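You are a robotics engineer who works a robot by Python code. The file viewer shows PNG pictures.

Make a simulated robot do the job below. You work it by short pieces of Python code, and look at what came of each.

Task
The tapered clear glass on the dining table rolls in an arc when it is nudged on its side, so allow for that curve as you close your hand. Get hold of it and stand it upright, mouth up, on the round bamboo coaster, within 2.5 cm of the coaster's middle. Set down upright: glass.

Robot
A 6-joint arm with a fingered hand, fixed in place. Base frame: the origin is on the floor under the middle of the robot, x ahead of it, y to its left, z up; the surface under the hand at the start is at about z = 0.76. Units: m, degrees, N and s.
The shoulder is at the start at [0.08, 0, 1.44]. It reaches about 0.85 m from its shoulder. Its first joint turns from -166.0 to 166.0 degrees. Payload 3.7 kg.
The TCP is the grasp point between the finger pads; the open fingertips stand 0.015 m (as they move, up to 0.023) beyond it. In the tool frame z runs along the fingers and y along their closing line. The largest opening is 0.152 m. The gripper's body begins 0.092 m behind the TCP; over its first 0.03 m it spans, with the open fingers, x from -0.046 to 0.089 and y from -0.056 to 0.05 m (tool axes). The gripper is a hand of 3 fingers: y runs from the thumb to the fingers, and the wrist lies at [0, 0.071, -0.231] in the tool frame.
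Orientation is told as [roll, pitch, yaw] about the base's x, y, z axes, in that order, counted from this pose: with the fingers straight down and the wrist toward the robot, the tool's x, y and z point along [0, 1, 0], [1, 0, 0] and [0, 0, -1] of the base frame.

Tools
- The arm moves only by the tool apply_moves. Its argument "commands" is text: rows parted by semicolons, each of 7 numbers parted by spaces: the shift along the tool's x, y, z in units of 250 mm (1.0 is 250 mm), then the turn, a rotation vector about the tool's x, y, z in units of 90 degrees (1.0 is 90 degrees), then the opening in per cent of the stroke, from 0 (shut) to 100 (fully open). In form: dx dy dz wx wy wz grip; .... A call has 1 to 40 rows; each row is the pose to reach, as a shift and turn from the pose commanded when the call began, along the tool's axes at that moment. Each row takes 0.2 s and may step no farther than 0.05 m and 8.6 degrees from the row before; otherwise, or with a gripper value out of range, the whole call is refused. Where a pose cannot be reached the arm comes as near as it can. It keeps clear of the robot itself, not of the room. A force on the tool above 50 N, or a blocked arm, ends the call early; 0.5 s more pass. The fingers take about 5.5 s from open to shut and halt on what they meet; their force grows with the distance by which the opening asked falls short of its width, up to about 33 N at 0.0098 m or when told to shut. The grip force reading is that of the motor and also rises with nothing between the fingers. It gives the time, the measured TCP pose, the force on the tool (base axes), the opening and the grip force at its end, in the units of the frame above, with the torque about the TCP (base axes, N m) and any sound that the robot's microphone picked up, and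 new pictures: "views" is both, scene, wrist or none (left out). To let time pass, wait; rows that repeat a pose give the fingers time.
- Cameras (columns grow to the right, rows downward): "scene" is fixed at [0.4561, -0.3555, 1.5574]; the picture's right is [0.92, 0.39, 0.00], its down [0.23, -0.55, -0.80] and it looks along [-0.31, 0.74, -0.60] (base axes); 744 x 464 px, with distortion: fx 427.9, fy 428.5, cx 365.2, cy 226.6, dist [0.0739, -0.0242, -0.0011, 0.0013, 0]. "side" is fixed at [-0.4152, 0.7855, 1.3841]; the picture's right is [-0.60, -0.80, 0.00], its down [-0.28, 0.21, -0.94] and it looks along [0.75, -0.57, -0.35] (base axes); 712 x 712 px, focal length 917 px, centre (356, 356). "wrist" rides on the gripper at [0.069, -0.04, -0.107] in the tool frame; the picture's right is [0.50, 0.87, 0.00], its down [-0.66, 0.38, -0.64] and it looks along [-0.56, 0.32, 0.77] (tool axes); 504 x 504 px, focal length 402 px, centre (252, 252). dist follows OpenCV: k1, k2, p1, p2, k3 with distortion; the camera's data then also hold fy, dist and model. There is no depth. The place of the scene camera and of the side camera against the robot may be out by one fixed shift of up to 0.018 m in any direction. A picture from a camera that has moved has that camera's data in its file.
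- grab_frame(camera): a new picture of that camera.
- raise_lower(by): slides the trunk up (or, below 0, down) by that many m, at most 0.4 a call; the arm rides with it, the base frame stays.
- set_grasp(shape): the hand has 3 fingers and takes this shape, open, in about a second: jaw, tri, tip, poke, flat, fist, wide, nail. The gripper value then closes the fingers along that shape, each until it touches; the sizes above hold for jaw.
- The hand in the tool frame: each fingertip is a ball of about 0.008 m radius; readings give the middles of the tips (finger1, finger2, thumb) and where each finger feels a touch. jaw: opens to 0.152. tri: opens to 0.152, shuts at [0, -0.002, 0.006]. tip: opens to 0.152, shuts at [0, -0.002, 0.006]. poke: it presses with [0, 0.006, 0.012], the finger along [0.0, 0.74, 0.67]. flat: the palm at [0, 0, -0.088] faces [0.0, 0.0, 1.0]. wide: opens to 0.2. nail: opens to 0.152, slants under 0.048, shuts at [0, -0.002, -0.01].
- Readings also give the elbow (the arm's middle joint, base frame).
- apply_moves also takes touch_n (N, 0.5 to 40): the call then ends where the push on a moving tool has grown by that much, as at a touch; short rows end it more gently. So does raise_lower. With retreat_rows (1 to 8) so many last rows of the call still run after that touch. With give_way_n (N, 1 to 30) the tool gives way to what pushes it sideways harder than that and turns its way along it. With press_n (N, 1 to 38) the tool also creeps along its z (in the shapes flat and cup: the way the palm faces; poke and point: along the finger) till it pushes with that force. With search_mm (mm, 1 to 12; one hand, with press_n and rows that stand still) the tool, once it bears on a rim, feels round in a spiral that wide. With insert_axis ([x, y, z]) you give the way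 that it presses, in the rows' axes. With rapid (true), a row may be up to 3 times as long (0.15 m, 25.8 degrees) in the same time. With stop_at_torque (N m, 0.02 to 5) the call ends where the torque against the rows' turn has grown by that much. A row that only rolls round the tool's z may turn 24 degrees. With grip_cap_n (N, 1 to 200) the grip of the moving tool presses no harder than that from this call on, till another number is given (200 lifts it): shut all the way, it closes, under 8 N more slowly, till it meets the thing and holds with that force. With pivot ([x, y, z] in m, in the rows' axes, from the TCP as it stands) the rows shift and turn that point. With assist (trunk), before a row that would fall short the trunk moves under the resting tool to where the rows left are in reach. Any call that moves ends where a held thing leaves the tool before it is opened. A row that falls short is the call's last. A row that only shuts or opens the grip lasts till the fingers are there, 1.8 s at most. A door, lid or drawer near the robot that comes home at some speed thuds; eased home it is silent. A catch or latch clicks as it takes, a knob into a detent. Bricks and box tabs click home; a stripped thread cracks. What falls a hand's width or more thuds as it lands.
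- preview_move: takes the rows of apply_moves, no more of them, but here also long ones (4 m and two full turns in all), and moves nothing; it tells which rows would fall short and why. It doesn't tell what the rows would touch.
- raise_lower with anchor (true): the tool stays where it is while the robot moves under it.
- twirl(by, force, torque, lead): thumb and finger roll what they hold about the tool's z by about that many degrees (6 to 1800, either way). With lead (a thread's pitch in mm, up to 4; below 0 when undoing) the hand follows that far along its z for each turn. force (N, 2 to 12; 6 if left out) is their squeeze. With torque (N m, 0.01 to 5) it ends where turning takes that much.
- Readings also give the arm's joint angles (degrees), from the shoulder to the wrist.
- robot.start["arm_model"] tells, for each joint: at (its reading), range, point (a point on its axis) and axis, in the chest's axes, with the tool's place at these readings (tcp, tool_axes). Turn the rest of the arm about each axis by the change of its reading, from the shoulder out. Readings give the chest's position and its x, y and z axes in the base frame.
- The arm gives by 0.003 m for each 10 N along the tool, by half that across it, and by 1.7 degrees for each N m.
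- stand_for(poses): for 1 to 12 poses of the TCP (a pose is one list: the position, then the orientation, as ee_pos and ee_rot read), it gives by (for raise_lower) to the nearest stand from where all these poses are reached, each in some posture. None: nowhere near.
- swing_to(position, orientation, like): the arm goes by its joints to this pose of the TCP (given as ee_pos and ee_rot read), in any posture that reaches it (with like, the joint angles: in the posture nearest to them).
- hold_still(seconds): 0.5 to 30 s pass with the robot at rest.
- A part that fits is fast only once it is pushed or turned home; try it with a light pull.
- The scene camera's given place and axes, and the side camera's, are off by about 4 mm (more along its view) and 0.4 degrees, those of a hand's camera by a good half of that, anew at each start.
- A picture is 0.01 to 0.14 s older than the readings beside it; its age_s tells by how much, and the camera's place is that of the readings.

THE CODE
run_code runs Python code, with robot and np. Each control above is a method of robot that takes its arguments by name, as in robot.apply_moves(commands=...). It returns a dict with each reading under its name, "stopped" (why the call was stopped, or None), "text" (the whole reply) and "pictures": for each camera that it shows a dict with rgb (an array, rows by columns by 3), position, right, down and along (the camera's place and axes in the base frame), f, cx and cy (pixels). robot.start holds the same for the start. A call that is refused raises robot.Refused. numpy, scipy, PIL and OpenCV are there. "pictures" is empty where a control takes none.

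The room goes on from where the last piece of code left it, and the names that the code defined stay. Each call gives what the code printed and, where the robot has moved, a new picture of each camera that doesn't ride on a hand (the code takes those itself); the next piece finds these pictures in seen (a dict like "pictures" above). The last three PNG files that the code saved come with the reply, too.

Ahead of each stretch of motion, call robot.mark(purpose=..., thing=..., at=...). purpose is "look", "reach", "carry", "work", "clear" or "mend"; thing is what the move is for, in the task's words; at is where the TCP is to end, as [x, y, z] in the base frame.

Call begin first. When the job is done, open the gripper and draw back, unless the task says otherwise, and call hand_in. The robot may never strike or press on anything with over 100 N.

Request:
begin()

```text
The code runs in /workdir/runs/start0.
t: 0.0
ee_pos: [0.1609, 0.5774, 1.3134]
ee_rot: [0.0, 0.0, 0.1]
ft_force: [0.1, 0.0, -0.2]
moment: [0.0, 0.0, -0.01]
width: 0.1518
grasp_force: 0.2
shape: jaw
fingertips: [[0.0728, 0.0416, 0.0057], [-0.0725, 0.0421, 0.0062], [0.0004, -0.084, 0.0058]]
joint angles: [-75.3, 91.5, 0.0, 19.3, 43.4, -115.2, 93.0]
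elbow: [0.1664, 0.3276, 1.4828]
trunk travel left (down, up): [-0.8, 0.04]
chest position: [0.0001, 0.0006, 1.4398]
chest axes: [[1.0, 0.0, 0.0], [0.0, 1.0, -0.0002], [0.0, 0.0002, 1.0]]
at 0 s; pictures: scene, side
```

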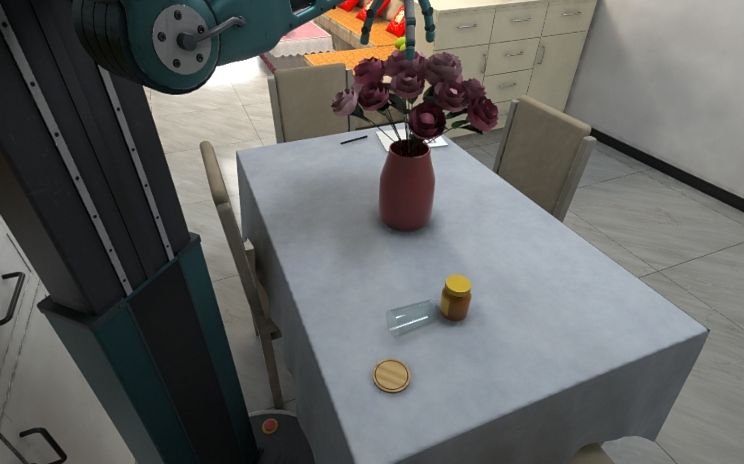

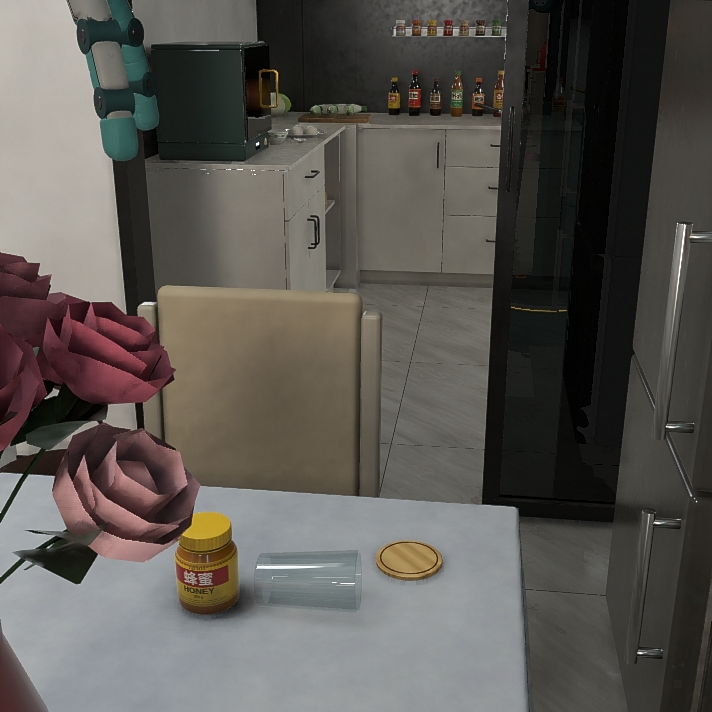

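```python
import pprint
s=robot.start
for k,v in s.items():
    if k not in('pictures',):
        print(k, ':', v)
for k,p in s['pictures'].items():
    print(k,{a:(b if a!='rgb' else b.shape) for a,b in p.items()})
from PIL import Image
P=s['pictures']
Image.fromarray(P['scene']['rgb']).crop((350,255,500,405)).resize((1050,1050),Image.BICUBIC).save('a.png')
Image.fromarray(P['side']['rgb']).crop((160,490,460,640)).resize((1500,750),Image.BICUBIC).save('b.png')
w=robot.grab_frame(camera='wrist')
print(w.keys())
print({a:(b if a!='rgb' else b.shape) for a,b in w['pictures']['wrist'].items()})
Image.fromarray(w['pictures']['wrist']['rgb']).save('c.png')
```

```text
stopped : None
text : t: 0.0
ee_pos: [0.1609, 0.5774, 1.3134]
ee_rot: [0.0, 0.0, 0.1]
ft_force: [0.1, 0.0, -0.2]
moment: [0.0, 0.0, -0.01]
width: 0.1518
grasp_force: 0.2
shape: jaw
fingertips: [[0.0728, 0.0416, 0.0057], [-0.0725, 0.0421, 0.0062], [0.0004, -0.084, 0.0058]]
joint angles: [-75.3, 91.5, 0.0, 19.3, 43.4, -115.2, 93.0]
elbow: [0.1664, 0.3276, 1.4828]
trunk travel left (down, up): [-0.8, 0.04]
chest position: [0.0001, 0.0006, 1.4398]
chest axes: [[1.0, 0.0, 0.0], [0.0, 1.0, -0.0002], [0.0, 0.0002, 1.0]]
t : 0.0
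ee_pos : [0.1609, 0.5774, 1.3134]
ee_rot : [0.0, 0.0, 0.1]
ft_force : [0.1, 0.0, -0.2]
moment : [0.0, 0.0, -0.01]
width : 0.1518
grasp_force : 0.2
shape : jaw
fingertips : [[0.0728, 0.0416, 0.0057], [-0.0725, 0.0421, 0.0062], [0.0004, -0.084, 0.0058]]
joint angles : [-75.3, 91.5, 0.0, 19.3, 43.4, -115.2, 93.0]
elbow : [0.1664, 0.3276, 1.4828]
trunk travel left (down, up) : [-0.8, 0.04]
chest position : [0.0001, 0.0006, 1.4398]
chest axes : [[1.0, 0.0, 0.0], [0.0, 1.0, -0.0002], [0.0, 0.0002, 1.0]]
arm_model : {'at': [-75.28, 91.52, 0.0, 19.33, 43.38, -115.17, 92.97], 'range': [[-164.0, 164.0], [-66.0, 124.0], [0.0, 0.0], [2.0, 147.0], [-164.0, 164.0], [-115.0, 55.0], [-172.0, 172.0]], 'point': [[0.08, -0.0003, 0.0983], [0.08, -0.0003, 0.0001], [0.106, 0.0987, 0.0028], [0.1664, 0.3288, 0.0442], [0.1895, 0.4165, 0.0413], [0.2317, 0.5774, 0.1047], [0.1867, 0.5774, 0.051]], 'axis': [[0.0, 0.0002, -1.0], [0.9672, -0.254, -0.0001], [0.0, 0.0, 0.0], [0.9672, -0.254, -0.0001], [0.2374, 0.9038, 0.3561], [0.765, 0.052, -0.6419], [-0.6428, 0.0002, -0.7661]], 'slides': [False, False, False, False, False, False, False], 'tcp': [0.161, 0.5774, -0.1259], 'tool_axes': [[0.0, 1.0, 0.0002], [1.0, 0.0, 0.0], [0.0, 0.0002, -1.0]]}
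scene {'position': array([ 0.4561, -0.3555,  1.5574]), 'right': array([0.9224, 0.3862, 0.    ]), 'down': array([ 0.23  , -0.5494, -0.8033]), 'along': array([-0.3102,  0.7409, -0.5956]), 'f': 427.9, 'cx': 365.2, 'cy': 226.6, 'fy': 428.5, 'dist': array([ 0.0739, -0.0242, -0.0011,  0.0013,  0.    ]), 'model': 'radial', 'age_s': 0.08, 'rgb': (464, 744, 3)}
wrist {'position': array([0.1199, 0.647 , 1.4205]), 'right': array([0.8657, 0.5006, 0.    ]), 'down': array([ 0.3828, -0.6622,  0.6442]), 'along': array([ 0.3226, -0.5576, -0.7649]), 'f': 401.7, 'cx': 252.0, 'cy': 252.0, 'age_s': 0.041, 'rgb': (504, 504, 3)}
side {'position': array([-0.4152,  0.7855,  1.3841]), 'right': array([-0.6034, -0.7975,  0.    ]), 'down': array([-0.2775,  0.21  , -0.9375]), 'along': array([ 0.7476, -0.5656, -0.348 ]), 'f': 916.7, 'cx': 356.0, 'cy': 356.0, 'age_s': 0.076, 'rgb': (712, 712, 3)}
dict_keys(['stopped', 'text', 'taken', 'pictures'])
{'position': array([0.1199, 0.647 , 1.4205]), 'right': array([0.8657, 0.5006, 0.    ]), 'down': array([ 0.3828, -0.6622,  0.6442]), 'along': array([ 0.3226, -0.5576, -0.7649]), 'f': 401.7, 'cx': 252.0, 'cy': 252.0, 'age_s': 0.041, 'rgb': (504, 504, 3)}
at 0 s; pictures: a.png, b.png, c.png
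```

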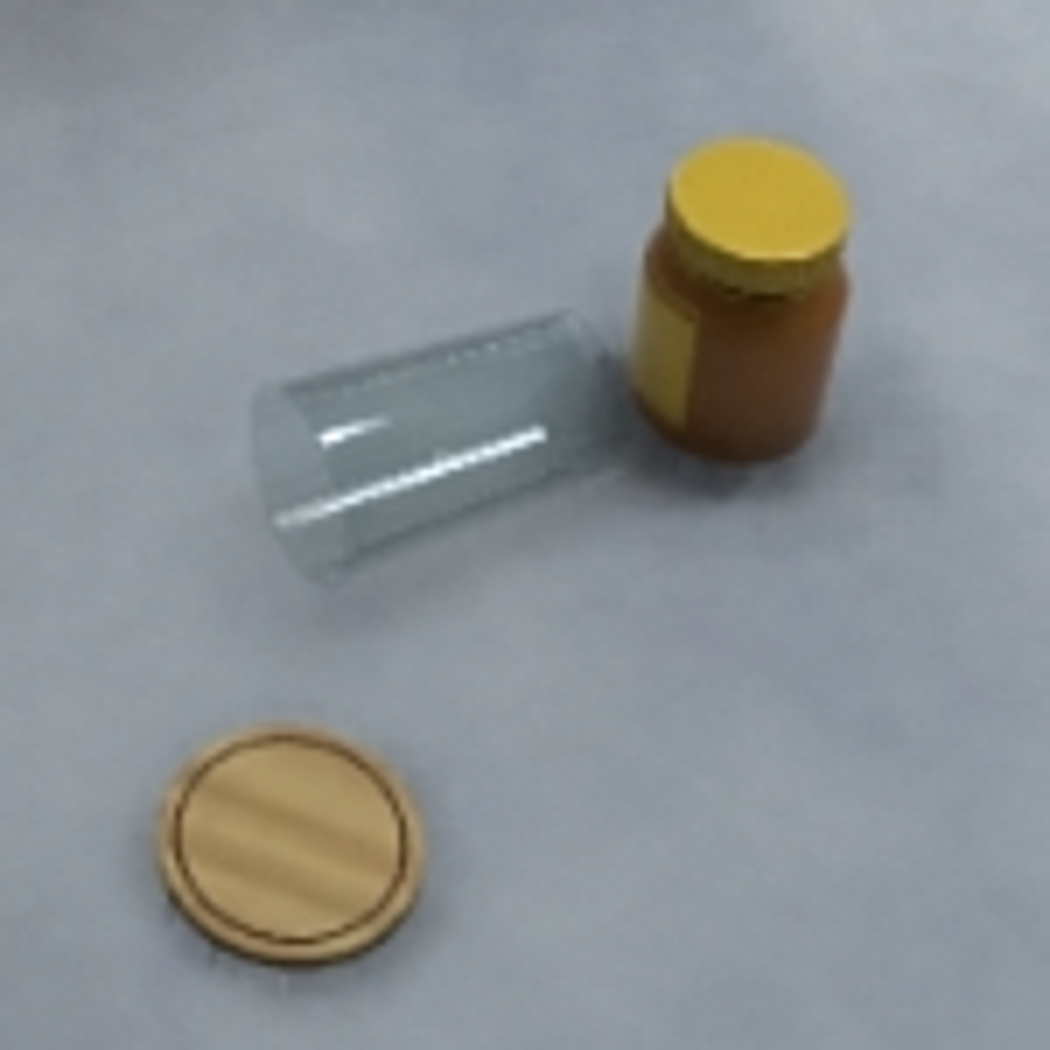

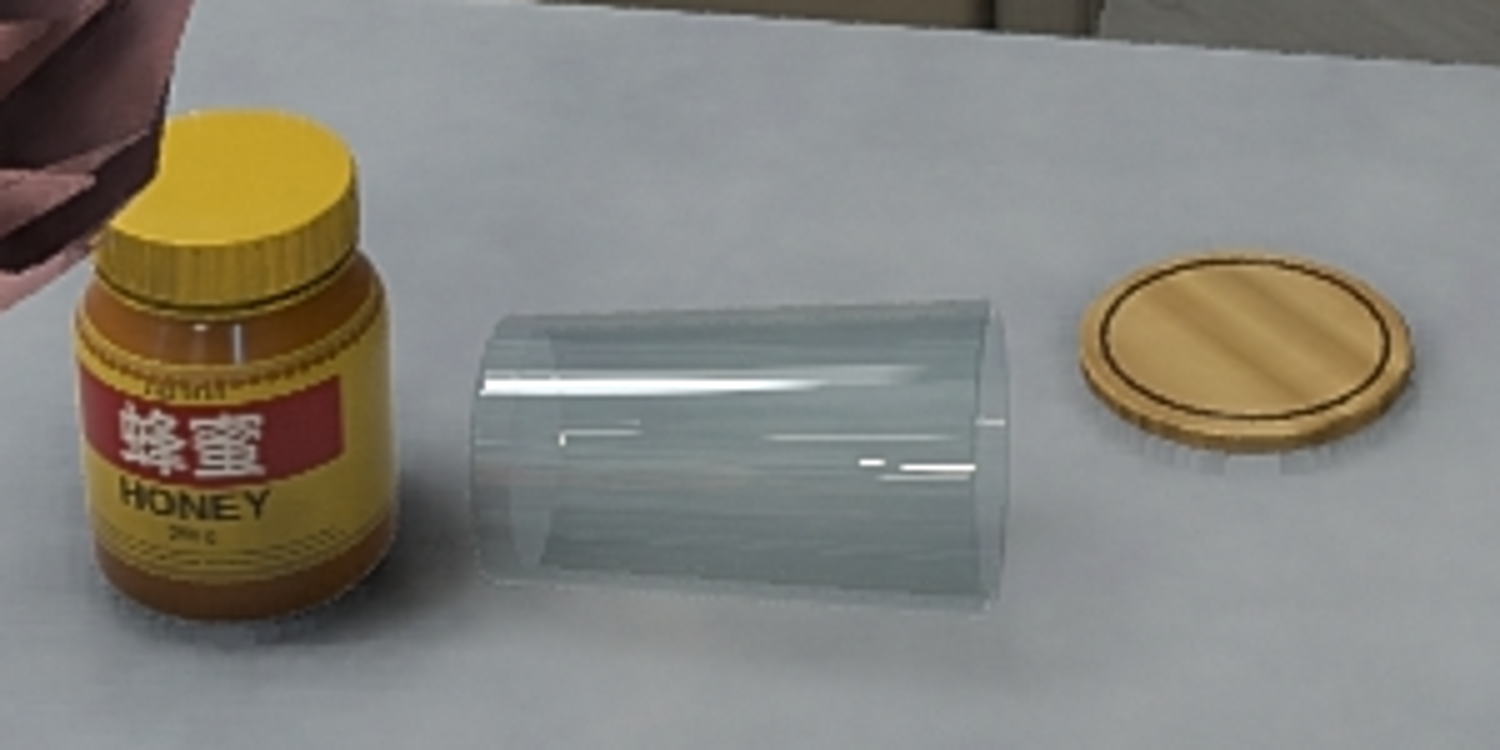

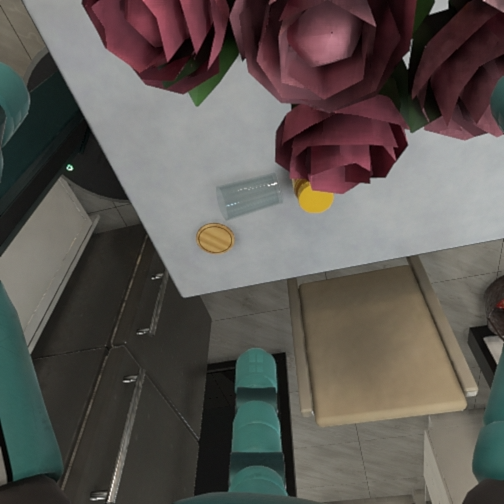

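```python
import cv2
from scipy.spatial.transform import Rotation as Rot
from scipy.optimize import least_squares
np.set_printoptions(precision=4,suppress=True,linewidth=150)
def Kof(c): return np.array([[c['f'],0,c['cx']],[0,c.get('fy',c['f']),c['cy']],[0,0,1.]])
def Rof(c): return np.array([c['right'],c['down'],c['along']],float)
def proj(c,X):
    X=np.atleast_2d(np.array(X,float)); Y=(X-c['position'])@Rof(c).T
    uv,_=cv2.projectPoints(Y.reshape(-1,1,3),np.zeros(3),np.zeros(3),Kof(c),np.array(c.get('dist',np.zeros(5)),float))
    return uv.reshape(-1,2)
def ray(c,uv):
    p=cv2.undistortPoints(np.array([[uv]],float),Kof(c),np.array(c.get('dist',np.zeros(5)),float)).ravel()
    d=Rof(c).T@np.array([p[0],p[1],1]); return np.array(c['position']),d/np.linalg.norm(d)
def onz(c,uv,z):
    o,d=ray(c,uv); return o+d*(z-o[2])/d[2]
def tri(*obs):
    A=np.zeros((3,3));b=np.zeros(3);rs=[]
    for c,uv in obs:
        o,d=ray(c,uv);M=np.eye(3)-np.outer(d,d);A+=M;b+=M@o;rs.append((o,M))
    X=np.linalg.solve(A,b); return X,[round(float(np.linalg.norm(M@(X-o))),4) for o,M in rs]
SC,SD,W0=P['scene'],P['side'],w['pictures']['wrist']
sc=lambda x,y:(350+x/7-.5,255+y/7-.5)
sd=lambda x,y:(160+x/5-.5,490+y/5-.5)
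print('coaster',tri((SC,sc(291,838)),(SD,sd(1246,338))),tri((SC,sc(291,838)),(SD,sd(1246,338)),(W0,(215,238))))
print('lid',tri((SC,sc(759,198)),(SD,sd(229,176))))
print('corner',tri((SD,(518,507)),(W0,(183,297))))
for z in (.75,.76,.77):
    print(z,onz(SC,sc(291,838),z),onz(SD,sd(1246,338),z),onz(W0,(215,238),z))
print('table', [onz(SC,p,.76) for p in [(237,152),(709,331),(345,440),(400,457),(430,121)]])
print('vase',onz(SC,(405,218),.76))
print('mouth',tri((SC,sc(300,485)),(SD,sd(990,455))),'base',tri((SC,sc(592,392)),(SD,sd(500,450))))
Image.fromarray(W0['rgb']).crop((185,150,345,270)).resize((1280,960),Image.BICUBIC).save('c.png')
Image.fromarray(SC['rgb']).resize((1488,928),Image.BICUBIC).save('a.png')
```

```text
coaster (array([0.2991, 0.1636, 0.7758]), [0.002, 0.002]) (array([0.3027, 0.1654, 0.7737]), [0.0058, 0.0023, 0.0072])
lid (array([0.3765, 0.3903, 0.8647]), [0.0015, 0.0015])
corner (array([ 0.3281, -0.0491,  0.7547]), [0.0045, 0.0045])
0.75 [0.2925 0.1791 0.75  ] [0.3316 0.138  0.75  ] [0.3154 0.1525 0.75  ]
0.76 [0.2945 0.1724 0.76  ] [0.3198 0.1482 0.76  ] [0.3124 0.1599 0.76  ]
0.77 [0.2965 0.1658 0.77  ] [0.308  0.1584 0.77  ] [0.3095 0.1673 0.77  ]
table [array([-0.6331,  0.9024,  0.76  ]), array([0.9198, 0.5695, 0.76  ]), array([0.2624, 0.0096, 0.76  ]), array([0.3659, 0.0207, 0.76  ]), array([0.0008, 1.5096, 0.76  ])]
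vase [0.1408 0.7285 0.76  ]
mouth (array([0.2637, 0.2675, 0.8044]), [0.0021, 0.0021]) base (array([0.3383, 0.3478, 0.7984]), [0.0014, 0.0014])
at 0 s; pictures: c.png, a.png
```

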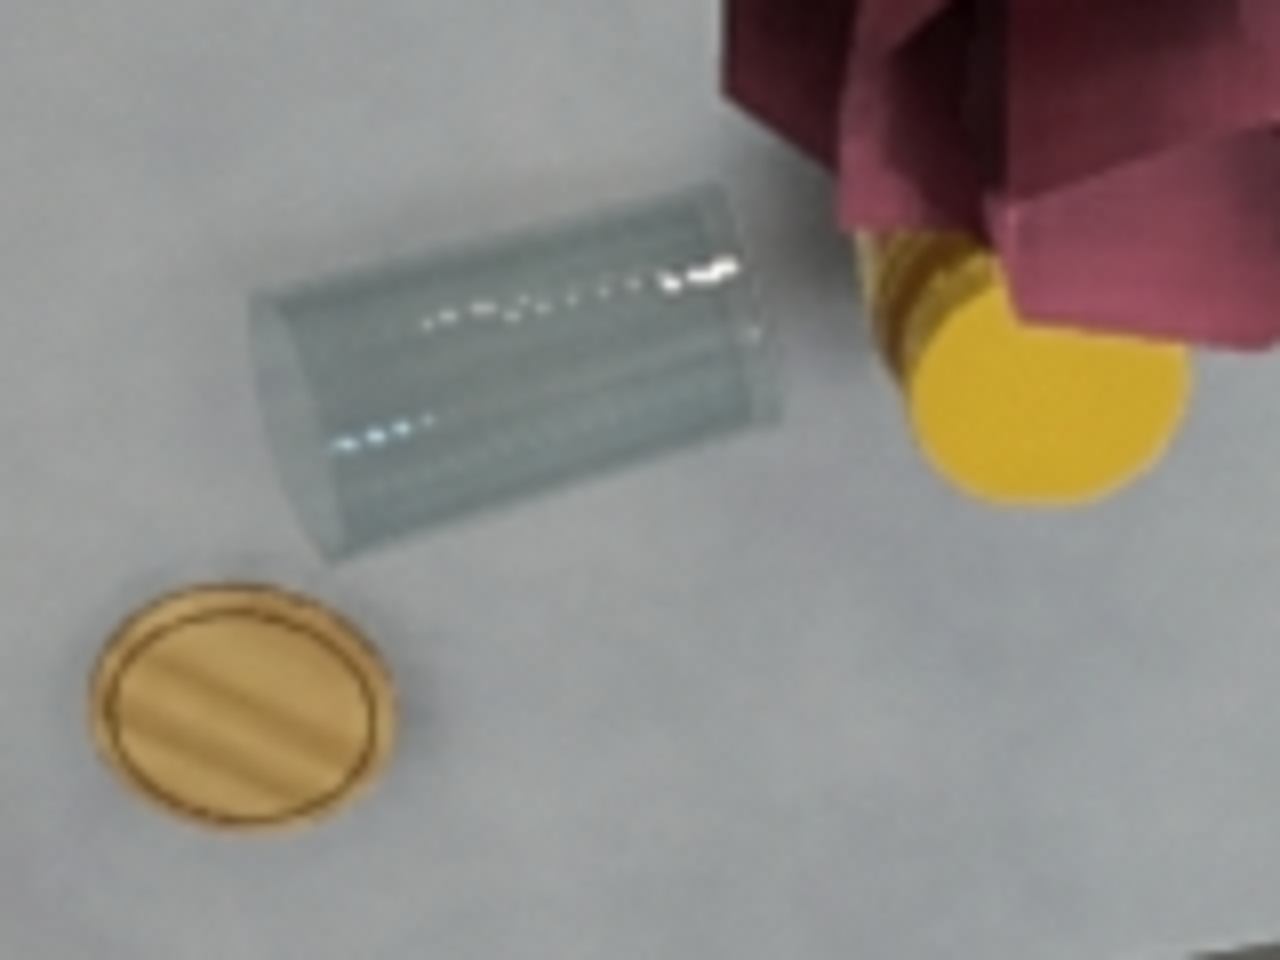

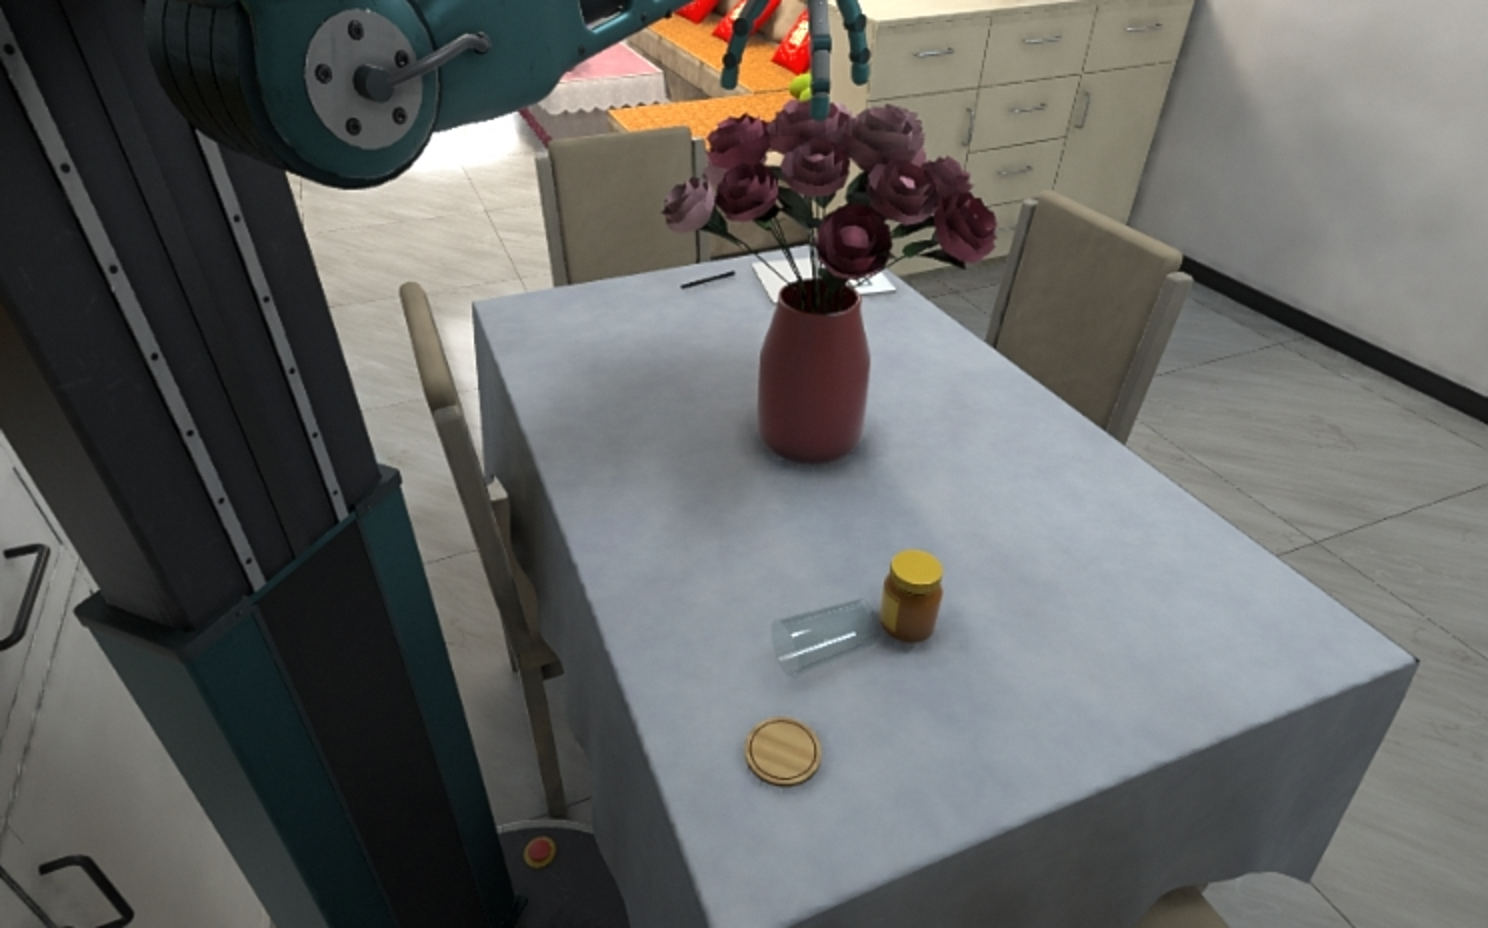

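```python
wr=lambda x,y:(185+x/8-.5,150+y/8-.5)
# silhouette points of the glass
sil={'SC':(SC,[sc(*p) for p in [(262,388),(400,350),(560,311),(590,332),(615,380),(628,435),(612,470),(480,524),(335,584),(295,560),(265,500),(250,430)]]),
     'SD':(SD,[sd(*p) for p in [(508,316),(750,307),(985,299),(1005,350),(1010,430),(1005,540),(988,612),(750,598),(495,584),(476,540),(471,450),(482,360)]]),
     'W':(W0,[wr(*p) for p in [(252,293),(480,237),(718,180),(752,260),(775,350),(782,420),(560,490),(335,564),(290,500),(256,390)]])}
def glass_pts(g,n=60):
    cx,cy,zt,az,L,rb,rm=g
    t=np.arctan2(rm-rb,L); h=np.array([np.cos(az),np.sin(az),0]); a=h*np.cos(t)+np.array([0,0,np.sin(t)])
    c=np.array([cx,cy,zt+(rb+rm)/2*np.cos(t)])
    u=np.cross([0,0,1],h); v=np.cross(a,u); th=np.linspace(0,2*np.pi,n,endpoint=False)[:,None]
    ring=np.cos(th)*u+np.sin(th)*v
    return np.vstack([c-a*L/2+rb*ring,c+a*L/2+rm*ring]),c,a
def silres(cam,pts,X):
    hull=cv2.convexHull(proj(cam,X).astype(np.float32),returnPoints=False).ravel()
    H=proj(cam,X)[hull]; E=np.roll(H,-1,0)-H; N=np.c_[E[:,1],-E[:,0]]; N/=np.linalg.norm(N,axis=1)[:,None]
    if ((H.mean(0)-H)*N).sum(1).mean()>0:N=-N
    return [((np.array(p)-H)*N).sum(1).max() for p in pts]
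def res(x):
    X,c,a=glass_pts(x[:7]); r=[]
    for i,(k,(cam,pts)) in enumerate(sil.items()):
        r+=silres(cam,np.array(pts)+x[7+2*i:9+2*i],X)
    return np.r_[r,x[7:]*np.array([.1,.1,.05,.05,.2,.2])]
f=least_squares(res,[.3,.31,.765,np.radians(227),.11,.029,.035,0,0,0,0,0,0],x_scale=[.001]*3+[.01]+[.001]*3+[1]*6)
print(f.x,np.degrees(f.x[3]),np.abs(f.fun).max()); G0=f.x[:7]
print('chair top',tri((SD,(378,313)),(W0,(308,414))),tri((SD,(143,305)),(W0,(472,393))), tri((SD,(358,295)),(W0,(318,423))))
print('near rose',tri((SC,(427,120)),(SD,(105,350))),tri((SC,(344,102)),(SD,(125,490))),tri((SC,(427,120)),(SD,(125,490))),tri((SC,(427,120)),(W0,(342,145))),tri((SC,(407,84)),(W0,(325,40))),tri((SC,(374,95)),(W0,(160,20))))
AM=robot.start['arm_model']
at=np.array(AM['at']);PT=np.array(AM['point']);AX=np.array(AM['axis']);RG=np.array(AM['range'])
IDX=[0,1,3,4,5,6]
def fk(q,cz=1.4398):
    R=np.eye(3);t=np.zeros(3);pts=[]
    for i in range(7):
        pts.append(R@PT[i]+t)
        if i==2: continue
        Ri=Rot.from_rotvec(AX[i]/np.linalg.norm(AX[i])*np.radians(q[i]-at[i])).as_matrix()
        t=t+R@(PT[i]-Ri@PT[i]);R=R@Ri
    o=np.array([0,0,cz])
    return R@np.array(AM['tcp'])+t+o,R@np.array(AM['tool_axes']).T,np.array(pts)+o
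R0=np.array([[0,1,0],[1,0,0],[0,0,-1.]]).T
def R_of(rpy): return Rot.from_euler('xyz',rpy,degrees=True).as_matrix()@R0
def rpy_of(R): return Rot.from_matrix(R@R0.T).as_euler('xyz',degrees=True)
def ik(p,R,cz,q0):
    def r(x):
        q=np.zeros(7);q[IDX]=x;pp,RR,_=fk(q,cz)
        return np.r_[(pp-p)*1000,np.degrees(Rot.from_matrix(RR@R.T).as_rotvec())*3]
    x0=np.clip(np.array(q0)[IDX],RG[IDX,0]+.01,RG[IDX,1]-.01)
    f=least_squares(r,x0,bounds=(RG[IDX,0],RG[IDX,1]),max_nfev=40)
    q=np.zeros(7);q[IDX]=f.x;return q,np.linalg.norm(f.fun)
print(fk(at))
# fingertip check of the fixed cameras
Rt=R_of(s['ee_rot']);tips=np.array(s['ee_pos'])+np.array(s['fingertips'])@Rt.T
print(proj(SC,tips),proj(SD,tips),proj(W0,tips))
Image.fromarray(SC['rgb']).crop((345,0,455,70)).resize((1100,700),Image.BICUBIC).save('a.png')
Image.fromarray(SD['rgb']).crop((40,0,200,180)).resize((800,900),Image.BICUBIC).save('b.png')
```

```text
[ 0.305   0.3141  0.7628  3.9603  0.1092  0.028   0.0333  4.0084  0.6233 -5.4838  7.4068 -1.589  -5.3537] 226.90703938848517 1.206464464805003
chair top (array([ 0.7155, -0.1108,  0.9199]), [0.0056, 0.0056]) (array([0.9547, 0.1878, 0.9365]), [0.0033, 0.0033]) (array([ 0.7082, -0.0657,  0.9625]), [0.0033, 0.0033])
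near rose (array([0.2204, 0.5512, 1.1587]), [0.0129, 0.0129]) (array([-0.0125,  0.6269,  1.1541]), [0.0028, 0.0028]) (array([0.18  , 0.5909, 1.1047]), [0.0557, 0.0557]) (array([0.2277, 0.572 , 1.1645]), [0.0054, 0.0054]) (array([0.1617, 0.6233, 1.2224]), [0.0083, 0.0083]) (array([0.0929, 0.5869, 1.1962]), [0.0083, 0.0083])
(array([0.161 , 0.5774, 1.3139]), array([[ 0.    ,  1.    ,  0.    ],
       [ 1.    ,  0.    ,  0.0002],
       [ 0.0002,  0.    , -1.    ]]), array([[ 0.08  , -0.0003,  1.5381],
       [ 0.08  , -0.0003,  1.4399],
       [ 0.106 ,  0.0987,  1.4426],
       [ 0.1664,  0.3288,  1.484 ],
       [ 0.1895,  0.4165,  1.4811],
       [ 0.2317,  0.5774,  1.5445],
       [ 0.1867,  0.5774,  1.4908]]))
[[434.2812  42.9423]
 [414.8466  61.0812]
 [370.0984  45.576 ]] [[-73.8068 147.9958]
 [144.5784 131.8064]
 [121.1739 161.7902]] [[516.1608  95.5247]
 [253.9818 362.3153]
 [ -7.9887  95.6267]]
at 0 s; pictures: a.png, b.png
```

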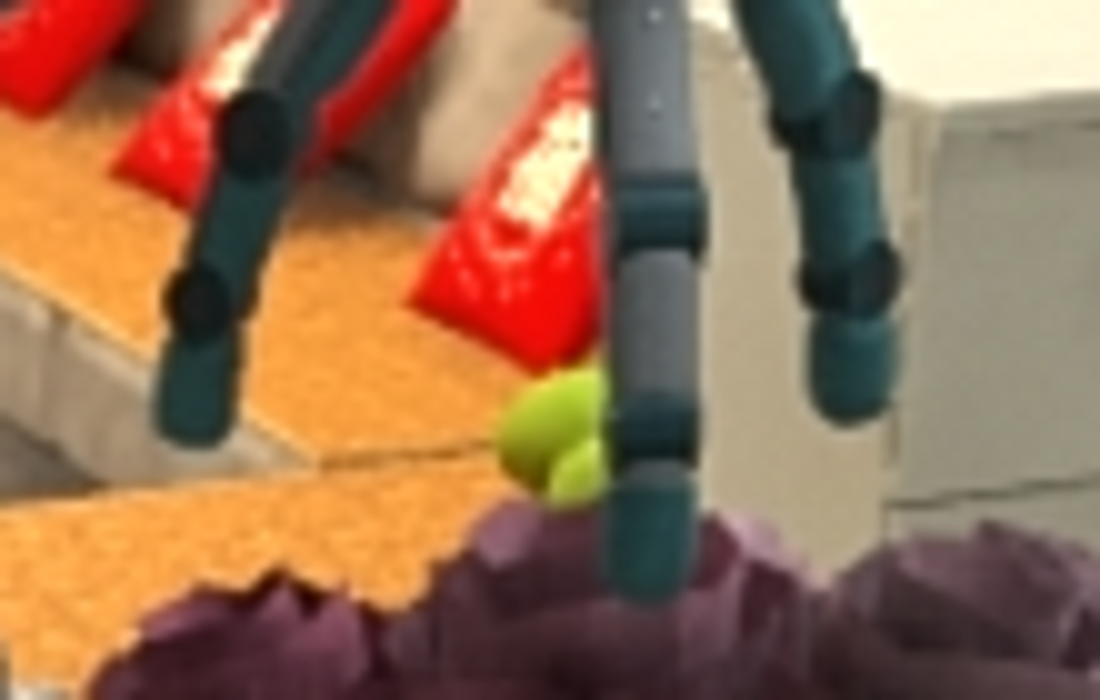

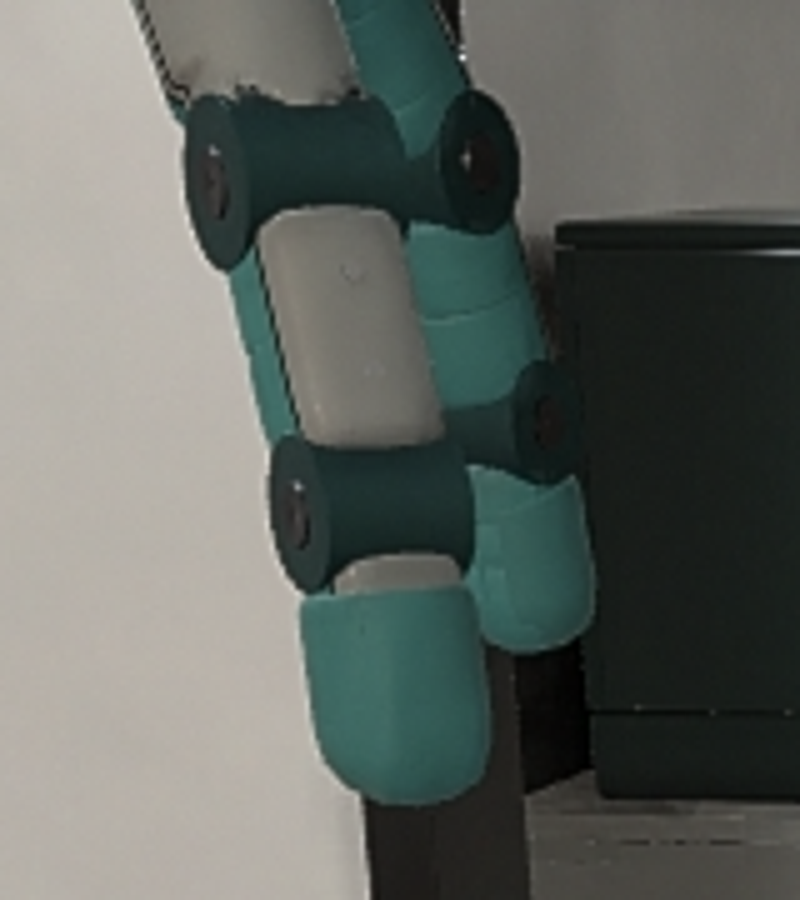

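```python
Z=np.array([0,0,1.])
def Rgrasp(az,al):
    h=np.array([np.cos(np.radians(az)),np.sin(np.radians(az)),0]);al=np.radians(al)
    z=-Z*np.cos(al)-h*np.sin(al);x=h*np.cos(al)-Z*np.sin(al);return np.c_[x,np.cross(z,x),z]
def Rplace(psi,be):
    h=np.array([np.cos(np.radians(psi)),np.sin(np.radians(psi)),0]);be=np.radians(be)
    z=h*np.cos(be)-Z*np.sin(be);x=Z*np.cos(be)+h*np.sin(be);return np.c_[x,np.cross(z,x),z]
rng=np.random.default_rng(0)
def allik(p,R,cz,n=14):
    out=[]
    for i in range(n):
        q0=RG[:,0]+(RG[:,1]-RG[:,0])*rng.random(7);q0[0]=-50;q0[1]=50;q0[3]=60
        q,e=ik(p,R,cz,q0)
        if e<.5 and not any(np.abs(q-o).max()<2 for o in out): out.append(q)
    return out
pg=np.array([.308,.308,.785]);pp=np.array([.308,.163,.825])
for cz in (1.44,1.3,1.15,1.05):
    print('cz',cz)
    for q in allik(pg,Rgrasp(227,5),cz): print('  grasp',q.round(0),'elbow',fk(q,cz)[2][3].round(2),'wrist',fk(q,cz)[2][5].round(2))
    for psi in range(-180,180,30):
        for q in allik(pp,Rplace(psi,8),cz,8): print('  place',psi,q.round(0),'elbow',fk(q,cz)[2][3].round(2),'wrist',fk(q,cz)[2][5].round(2))
```

```text
cz 1.44
  grasp [-65.  18.   0.  54. -40. -84. -62.] elbow [0.14 0.13 1.13] wrist [0.24 0.34 1.01]
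  place 30 [ 11. -12.   0.  43.  95. -80. -54.] elbow [0.04 0.01 1.1 ] wrist [ 0.15 -0.01  0.86]
cz 1.3
  grasp [ -65.   14.    0.   92.  -42. -109.  -84.] elbow [0.13 0.11 0.98] wrist [0.24 0.34 1.01]
  place -60 [ -81.    9.    0.   63.  -81.  -98. -156.] elbow [0.09 0.09 0.97] wrist [0.13 0.33 0.86]
  place -30 [ -91.  -10.    0.   86.  -86.  -80. -161.] elbow [ 0.08 -0.03  0.96] wrist [0.07 0.22 0.86]
  place 0 [ -90.  -30.    0.   98. -100.  -51. -152.] elbow [ 0.08 -0.14  0.99] wrist [0.08 0.09 0.86]
  place 0 [-90. -30.   0.  98.  80.  51.  28.] elbow [ 0.08 -0.14  0.99] wrist [0.08 0.09 0.86]
  place 30 [ 11. -33.   0.  99.  88. -79. -18.] elbow [-0.08  0.03  1.  ] wrist [ 0.15 -0.01  0.86]
  place 60 [-158.  -61.    0.   89. -116.  -70. -110.] elbow [ 0.34 -0.1   1.1 ] wrist [ 0.26 -0.07  0.86]
cz 1.15
  place -60 [ -81.    6.    0.  101.  -87. -102.  169.] elbow [0.09 0.07 0.81] wrist [0.13 0.33 0.86]
  place -30 [-91. -13.   0. 121. -81. -83. 166.] elbow [ 0.08 -0.04  0.81] wrist [0.07 0.22 0.86]
  place 0 [-90. -36.   0. 134. -75. -52. 169.] elbow [ 0.08 -0.17  0.85] wrist [0.08 0.09 0.86]
  place 0 [-90. -36.   0. 134. 105.  52. -11.] elbow [ 0.08 -0.17  0.85] wrist [0.08 0.09 0.86]
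  place 30 [ 11. -41.   0. 136.  83. -81.  11.] elbow [-0.11  0.04  0.87] wrist [ 0.15 -0.01  0.86]
cz 1.05
  place -60 [ -81.   12.    0.  117.  -92. -102.  147.] elbow [0.1  0.1  0.72] wrist [0.13 0.33 0.86]
  place -30 [-91.  -6.   0. 138. -79. -88. 142.] elbow [ 0.08 -0.    0.71] wrist [0.07 0.22 0.86]
at 0 s; pictures: none, as the robot has not moved
```

```python
def adj(c,dp,dr):
    d=dict(c);Rr=Rot.from_rotvec(dr).as_matrix();d['position']=np.array(c['position'])+dp
    for k in('right','down','along'):d[k]=Rr@np.array(c[k])
    return d
def adjw(c,dp,dr):
    M=Rof(c).T; return adj(c,M@dp,M@dr)
known=[('SC',tips[0],(429.5,37.5)),('SC',tips[1],(409.6,55.5)),('SC',tips[2],(364.3,40.3)),('SD',tips[1],(146.5,118.5)),('SD',tips[2],(119.5,145))]
ties=[{'SC':sc(291,838),'SD':sd(1246,338),'W':wr(243,714)},{'SC':sc(759,198),'SD':sd(229,176),'W':wr(1050,388)},{'SD':(518,507),'W':(183,297)}]
def cams(x): return {'SC':adj(SC,x[0:3]+x[3:6],x[6:9]),'SD':adj(SD,x[0:3]+x[9:12],x[12:15]),'W':adjw(W0,x[15:18],x[18:21])}
sig=np.r_[[.012]*3,[.003]*3,[.005]*3,[.003]*3,[.005]*3,[.0015]*3,[.003]*3]
def res(x):
    C=cams(x);r=list(x[:21]/sig)
    for k,X,uv in known:r+=list((proj(C[k],X)[0]-uv)/(1 if k=='SC' else 2))
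    for i,t in enumerate(ties):
        for k,uv in t.items():r+=list((proj(C[k],x[28+3*i:31+3*i])[0]-uv)/(.6 if i<2 else 2))
    X,_,_=glass_pts(x[21:28])
    for k,(c,pts) in sil.items():r+=list(np.array(silres(C[k],pts,X))/.8)
    return np.array(r)
x0=np.r_[np.zeros(21),G0,.3,.165,.77,.376,.39,.86,.33,-.05,.755]
f=least_squares(res,x0,x_scale=.003);print(f.x[:21],'\nglass',f.x[21:28],np.degrees(f.x[24]),'\n',f.x[28:].reshape(-1,3),f.cost)
XB=f.x;C=cams(XB);G1=XB[21:28]
print('chair1',[onz(C['SC'],p,.95) for p in[(205,143),(222,203)]])
def smooth(t): return t*t*(3-2*t)
def bez(Ps,t):
    Ps=[np.array(p,float) for p in Ps]
    while len(Ps)>1:Ps=[a*(1-t)+b*t for a,b in zip(Ps,Ps[1:])]
    return Ps[0]
p0=np.array(s['ee_pos']);q=at.copy()
for t in np.linspace(0,1,13):
    p=bez([p0,[.22,.40,1.32],[.30,.30,1.25],[.30,.315,1.02]],t);R=R_of([0,0,135*t])
    q,e=ik(p,R,1.44,q);print(p.round(3),q.round(0),round(e,1),fk(q)[2][5].round(2))
```

```text
[ 0.0099 -0.0031 -0.009   0.0006  0.0005  0.0004  0.0006 -0.0033 -0.0022  0.     -0.0007 -0.001   0.0013  0.0003  0.0002 -0.0005 -0.0004  0.0001
  0.0008 -0.0008 -0.0008] 
glass [0.3121 0.3053 0.7607 3.9671 0.1096 0.0281 0.0333] 227.2987098269498 
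 [[ 0.3109  0.1616  0.7649]
 [ 0.3895  0.3877  0.8539]
 [ 0.3263 -0.0429  0.7553]] 8.71518393805929
chair1 [array([-0.471 ,  0.5962,  0.95  ]), array([-0.2108,  0.3389,  0.95  ])]
[0.161 0.577 1.313] [ -75.   92.    0.   19.   43. -115.   93.] 0.1 [0.23 0.58 1.54]
[0.176 0.535 1.313] [ -74.   99.    0.    2.   39. -115.   79.] 23.2 [0.25 0.57 1.54]
[0.192 0.495 1.31 ] [ -73.   98.    0.    2.   36. -115.   75.] 72.2 [0.25 0.57 1.53]
[0.208 0.459 1.303] [ -73.   96.    0.    2.   32. -115.   69.] 116.9 [0.26 0.57 1.51]
[0.223 0.427 1.291] [ -72.   93.    0.    2.   25. -115.   59.] 155.5 [0.26 0.57 1.48]
[0.238 0.399 1.276] [ -71.   90.    0.    2.   15. -115.   41.] 185.4 [0.28 0.57 1.45]
[0.253 0.374 1.255] [ -64.   86.    0.    2.   -4. -115.  -13.] 198.8 [0.35 0.54 1.4 ]
[0.266 0.353 1.23 ] [ -59.   84.    0.    2.  -17. -115.  -47.] 186.3 [0.39 0.52 1.38]
[0.277 0.337 1.2  ] [ -59.   81.    0.    2.  -24. -115.  -60.] 165.2 [0.39 0.51 1.36]
[0.287 0.325 1.164] [ -59.   78.    0.    2.  -29. -115.  -66.] 141.1 [0.39 0.51 1.32]
[0.294 0.317 1.122] [ -60.   74.    0.    2.  -32. -115.  -69.] 117.8 [0.37 0.51 1.28]
[0.298 0.314 1.074] [ -63.   70.    0.    2.  -36. -115.  -68.] 100.5 [0.34 0.51 1.24]
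[0.3   0.315 1.02 ] [ -65.   65.    0.    2.  -38. -108.  -69.] 93.0 [0.31 0.5  1.19]
at 0 s; pictures: none, as the robot has not moved
```

```python
from scipy.optimize import minimize
qg=np.array([-65,14,0,92,-42,-109,-84.])
Rg=Rgrasp(224.6,0)
for z in(.93,.94,.95,.96):print(z,ik(np.array([.301,.3125,z]),Rg,1.44,qg),ik(np.array([.301,.3125,z]),Rgrasp(224.6,3),1.44,qg))
pA=np.array([.301,.3125,.955]);RA=Rgrasp(224.6,3)
qA,e=ik(pA,RA,1.44,qg)
FL=np.array([(0.23,0.565,1.155),(0.165,0.62,1.215),(0.095,0.585,1.19),(-0.005,0.625,1.145),(.25,.67,1.18),(.33,.70,1.12),(.14,.55,1.12)])
HP=np.array([[.073,.042,.012],[-.073,.042,.012],[0,-.084,.012],[.069,-.04,-.107],[0,0,-.1],[.06,.035,-.04],[-.06,.035,-.04],[0,-.07,-.04],[0,.071,-.231]]);HR=np.array([.01,.01,.01,.03,.055,.012,.012,.012,.06])
q_s=np.array(s['joint angles']);q_s[5]=-115
def qpath(x,ts):
    a=np.zeros(7);b=np.zeros(7);a[IDX]=x[:6];b[IDX]=x[6:]
    return [bez([q_s,a,b,qA],t) for t in ts]
def clear(p,R): return (np.linalg.norm((p+HP@R.T)[:,None]-FL[None],axis=2)-HR[:,None]-.055).min()
def cost(x):
    ts=np.linspace(0,1,15);Q=qpath(x,ts);F=[fk(q)[:2] for q in Q];c=0
    for (p,R),(p2,R2) in zip(F,F[1:]): c+=14*(np.sum((p2-p)**2)+(.15*Rot.from_matrix(R2@R.T).magnitude())**2)
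    for t,(p,R) in zip(ts,F): c+=200*max(0,min(.09,.045+.3*t)-clear(p,R))**2
    return c
x0=np.r_[(q_s*2/3+qA/3)[IDX],(q_s/3+qA*2/3)[IDX]]
bd=[(RG[i,0]+5,RG[i,1]-5) for i in IDX]*2
bd[2]=bd[8]=(20,140)
o=minimize(cost,x0,bounds=bd,method='L-BFGS-B',options=dict(maxiter=40,eps=1e-3));xa=o.x
for q in qpath(xa,np.linspace(0,1,15)):
    p,R,J=fk(q);print(q.round(0),p.round(3),rpy_of(R).round(0),round(clear(p,R),3),J[5].round(2))
def rows_from(poses,pc,Rc):
    out=[]
    for p,R,g in poses:
        d=Rc.T@(p-pc)/.25;wv=np.degrees(Rot.from_matrix(Rc.T@R).as_rotvec())/90
        out.append(' '.join('%.5f'%v for v in np.r_[d,wv])+' %.1f'%g)
    return '; '.join(out)
def steps(poses,pc,Rc):
    L=[(pc,Rc,0)]+poses
    return max(np.linalg.norm(b[0]-a[0]) for a,b in zip(L,L[1:])),max(np.degrees(Rot.from_matrix(b[1]@a[1].T).magnitude()) for a,b in zip(L,L[1:]))
N=28;ts=smooth(np.arange(1,N+1)/N)
posesA=[(*fk(q)[:2],100-24*t) for q,t in zip(qpath(xa,ts),ts)]
pc=np.array(s['ee_pos']);Rc=R_of([0,0,0])
print(steps(posesA,pc,Rc))
print(robot.preview_move(commands=rows_from(posesA,pc,Rc))['text'])
```

```text
0.93 (array([ -64.7404,   18.1549,    0.    ,   86.827 ,  -41.4812, -114.3384,  -84.4236]), np.float64(8.315870821228562e-13)) (array([ -65.3508,   16.2088,    0.    ,   89.7027,  -42.0021, -113.1399,  -82.804 ]), np.float64(4.645305935671423e-13))
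0.94 (array([ -64.6431,   18.0477,    0.    ,   88.8843,  -41.9757, -115.    ,  -86.057 ]), np.float64(2.9882050098873925)) (array([ -65.351 ,   16.4864,    0.    ,   91.4858,  -42.6167, -114.6642,  -84.321 ]), np.float64(3.6647203421601726e-13))
0.95 (array([ -64.5011,   17.6902,    0.    ,   91.1148,  -42.394 , -115.    ,  -87.75  ]), np.float64(8.125059914334393)) (array([ -65.227 ,   16.2942,    0.    ,   93.5862,  -43.0624, -115.    ,  -85.9646]), np.float64(3.84479214851895))
0.96 (array([ -64.3964,   17.3499,    0.    ,   93.3314,  -42.8481, -115.    ,  -89.3991]), np.float64(13.1471952869816)) (array([ -65.099 ,   15.9775,    0.    ,   95.7681,  -43.4803, -115.    ,  -87.602 ]), np.float64(8.70149759579799))
[ -75.   92.    0.   19.   43. -115.   93.] [0.161 0.578 1.314] [ 0.  0. -0.] 0.034 [0.23 0.58 1.54]
[ -66.   92.    0.   20.   55. -114.   89.] [0.214 0.581 1.338] [ 8. 10. -2.] 0.07 [0.32 0.54 1.55]
[ -59.   90.    0.   22.   61. -113.   82.] [0.272 0.582 1.348] [18. 14. -2.] 0.082 [0.39 0.51 1.54]
[ -53.   87.    0.   25.   63. -112.   72.] [0.328 0.58  1.34 ] [27. 12.  0.] 0.093 [0.44 0.48 1.53]
[ -49.   83.    0.   30.   61. -112.   60.] [0.38  0.575 1.317] [34.  6.  2.] 0.104 [0.47 0.45 1.5 ]
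[ -46.   77.    0.   35.   55. -112.   47.] [0.422 0.568 1.281] [39. -4.  5.] 0.091 [0.49 0.43 1.46]
[ -45.   71.    0.   41.   46. -111.   32.] [0.452 0.557 1.235] [ 40. -15.  10.] 0.088 [0.5  0.41 1.42]
[ -44.   64.    0.   47.   36. -111.   17.] [0.467 0.543 1.184] [ 37. -27.  20.] 0.109 [0.49 0.4  1.38]
[ -45.   56.    0.   54.   23. -111.    1.] [0.466 0.523 1.13 ] [ 28. -37.  35.] 0.094 [0.48 0.4  1.34]
[ -47.   49.    0.   61.   11. -112.  -16.] [0.451 0.498 1.077] [ 13. -40.  58.] 0.092 [0.45 0.39 1.29]
[ -50.   41.    0.   68.   -2. -112.  -32.] [0.426 0.465 1.03 ] [ -0. -36.  81.] 0.11 [0.41 0.39 1.26]
[ -53.   34.    0.   75.  -15. -112.  -47.] [0.396 0.426 0.992] [ -8. -27.  99.] 0.127 [0.37 0.38 1.23]
[ -56.   27.    0.   82.  -26. -113.  -62.] [0.364 0.385 0.966] [-10. -17. 114.] 0.107 [0.33 0.37 1.2 ]
[ -61.   21.    0.   88.  -36. -114.  -75.] [0.333 0.345 0.954] [ -8.  -7. 125.] 0.099 [0.28 0.36 1.19]
[ -65.   16.    0.   95.  -43. -115.  -87.] [0.303 0.313 0.952] [ -4.  -0. 136.] 0.102 [0.24 0.35 1.18]
(np.float64(0.044867521541993416), np.float64(13.174511242342891))
every row is in reach
fingertips at the last pose, as now bent (base frame): [[0.223, 0.29, 0.941], [0.324, 0.395, 0.951], [0.364, 0.255, 0.945]]
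at 0 s; pictures: scene, side
```

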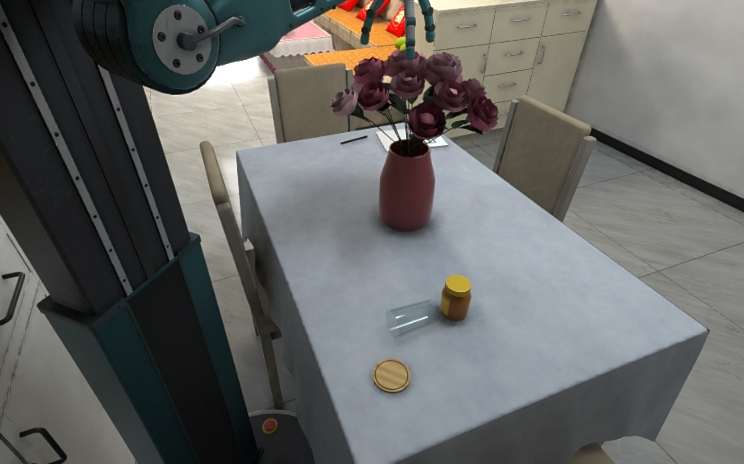

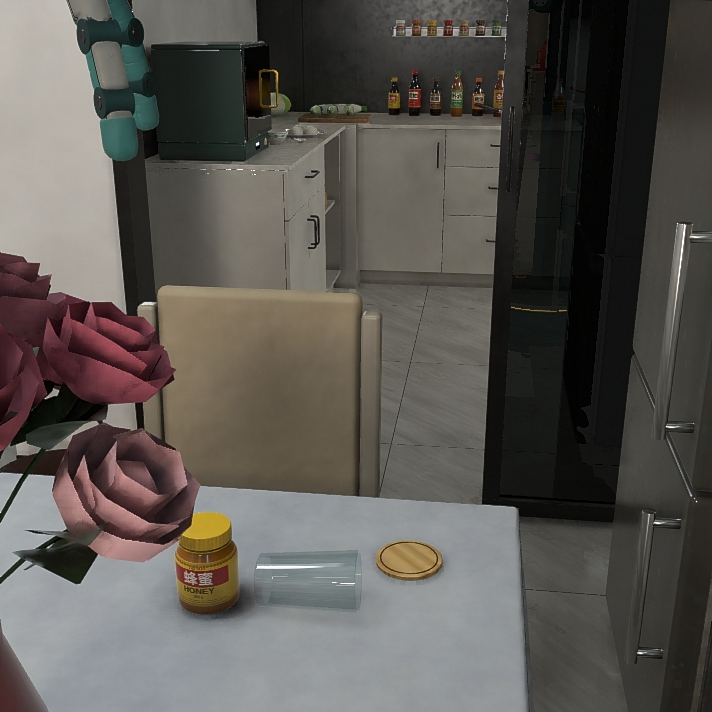

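```python
def slerp(Ra,Rb,t): return Rot.from_rotvec(Rot.from_matrix(Rb@Ra.T).as_rotvec()*t).as_matrix()@Ra
pg=np.array([.301,.3125,.797])
for psi in(-35,-45,-55,-65):
    Rp=Rplace(psi,5);pp=np.array([.311,.1616,.825])+.013*Rp[:,1]
    print(psi,robot.stand_for(poses=[list(pg)+list(rpy_of(Rg)),list(pp)+list(rpy_of(Rp))])['text'])
    for cz in(1.36,1.35,1.33,1.31):
        q,e=ik(pp,Rp,cz,[-81,9,0,63,-81,-98,-156]);print('  ',cz,q.round(0),round(e,1),fk(q,cz)[2][[3,5]].round(3).tolist())
Rp=Rplace(-55,5);pp=np.array([.311,.1616,.825])+.013*Rp[:,1];q=qg
for t in np.linspace(0,1,11):
    p=bez([pg+[0,0,.05],pg+[-.03,-.05,.10],pp+[0,0,.10],pp+[0,0,.04]],t);R=slerp(Rgrasp(224.6,2),Rp,t)
    q,e=ik(p,R,1.35,q);print(p.round(3),q.round(0),round(e,1),fk(q,1.35)[2][5].round(2),'base',(p-.057*R[:,0]-.013*R[:,1]).round(3))
```

```text
-35 by: -0.1
   1.36 [ -91.   -2.    0.   58.  -89.  -85. -144.] 0.0 [[0.079, 0.025, 1.018], [0.075, 0.225, 0.845]]
   1.35 [ -91.   -3.    0.   63.  -89.  -85. -147.] 0.0 [[0.08, 0.017, 1.007], [0.075, 0.225, 0.845]]
   1.33 [ -91.   -5.    0.   71.  -88.  -85. -152.] 0.0 [[0.08, 0.002, 0.987], [0.075, 0.225, 0.845]]
   1.31 [ -91.   -7.    0.   77.  -88.  -85. -157.] 0.0 [[0.08, -0.009, 0.967], [0.075, 0.225, 0.845]]
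-45 by: -0.1
   1.36 [ -88.    6.    0.   49.  -85.  -90. -141.] 0.0 [[0.082, 0.071, 1.025], [0.089, 0.265, 0.845]]
   1.35 [ -88.    4.    0.   54.  -85.  -90. -145.] 0.0 [[0.082, 0.061, 1.012], [0.089, 0.265, 0.845]]
   1.33 [ -88.    2.    0.   63.  -85.  -91. -151.] 0.0 [[0.082, 0.044, 0.99], [0.089, 0.265, 0.845]]
   1.31 [ -88.   -1.    0.   70.  -85.  -91. -156.] 0.0 [[0.081, 0.031, 0.968], [0.089, 0.265, 0.845]]
-55 by: None
   1.36 [ -84.   16.    0.   34.  -81.  -94. -136.] 0.0 [[0.093, 0.126, 1.041], [0.111, 0.302, 0.845]]
   1.35 [ -84.   13.    0.   42.  -82.  -95. -141.] 0.0 [[0.091, 0.11, 1.025], [0.111, 0.302, 0.845]]
   1.33 [ -84.    9.    0.   53.  -82.  -96. -148.] 0.0 [[0.089, 0.088, 0.999], [0.111, 0.302, 0.845]]
   1.31 [ -84.    7.    0.   62.  -83.  -97. -154.] 0.0 [[0.087, 0.073, 0.975], [0.111, 0.302, 0.845]]
-65 by: None
   1.36 [ -80.   28.    0.   13.  -76.  -96. -126.] 5.8 [[0.112, 0.186, 1.074], [0.136, 0.33, 0.854]]
   1.35 [ -80.   28.    0.   13.  -76.  -97. -127.] 0.9 [[0.113, 0.188, 1.065], [0.138, 0.334, 0.846]]
   1.33 [ -80.   18.    0.   39.  -78. -100. -142.] 0.0 [[0.104, 0.136, 1.016], [0.138, 0.334, 0.845]]
   1.31 [ -80.   14.    0.   51.  -80. -102. -150.] 0.0 [[0.1, 0.115, 0.988], [0.138, 0.334, 0.845]]
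[0.301 0.312 0.847] [ -65.   17.    0.   90.  -42. -115.  -84.] 0.0 [0.25 0.36 1.08] base [0.351 0.343 0.849]
[0.294 0.296 0.861] [ -67.   17.    0.   90.  -48. -115.  -96.] 9.4 [0.23 0.36 1.08] base [0.34  0.332 0.857]
[0.289 0.277 0.874] [ -69.   18.    0.   89.  -55. -115. -107.] 14.4 [0.22 0.37 1.08] base [0.331 0.316 0.863]
[0.288 0.256 0.884] [ -71.   18.    0.   88.  -61. -115. -117.] 13.6 [0.21 0.38 1.07] base [0.325 0.298 0.866]
[0.288 0.235 0.892] [ -73.   17.    0.   86.  -66. -115. -127.] 7.8 [0.2  0.38 1.06] base [0.32  0.277 0.867]
[0.289 0.215 0.897] [ -74.   16.    0.   84.  -71. -114. -134.] 0.0 [0.19 0.38 1.04] base [0.316 0.255 0.865]
[0.292 0.195 0.899] [ -76.   14.    0.   82.  -74. -111. -141.] 0.0 [0.17 0.37 1.02] base [0.314 0.233 0.86 ]
[0.295 0.179 0.897] [ -78.   11.    0.   80.  -77. -108. -147.] 0.0 [0.16 0.35 0.99] base [0.312 0.212 0.852]
[0.298 0.166 0.891] [ -80.    9.    0.   76.  -80. -104. -151.] 0.0 [0.14 0.34 0.96] base [0.311 0.192 0.841]
[0.3   0.157 0.88 ] [ -82.    7.    0.   70.  -81. -101. -153.] 0.0 [0.13 0.32 0.92] base [0.31  0.177 0.826]
[0.3   0.154 0.865] [ -84.    7.    0.   62.  -83.  -97. -154.] 0.0 [0.11 0.3  0.89] base [0.308 0.166 0.808]
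at 0 s; pictures: scene, side
```

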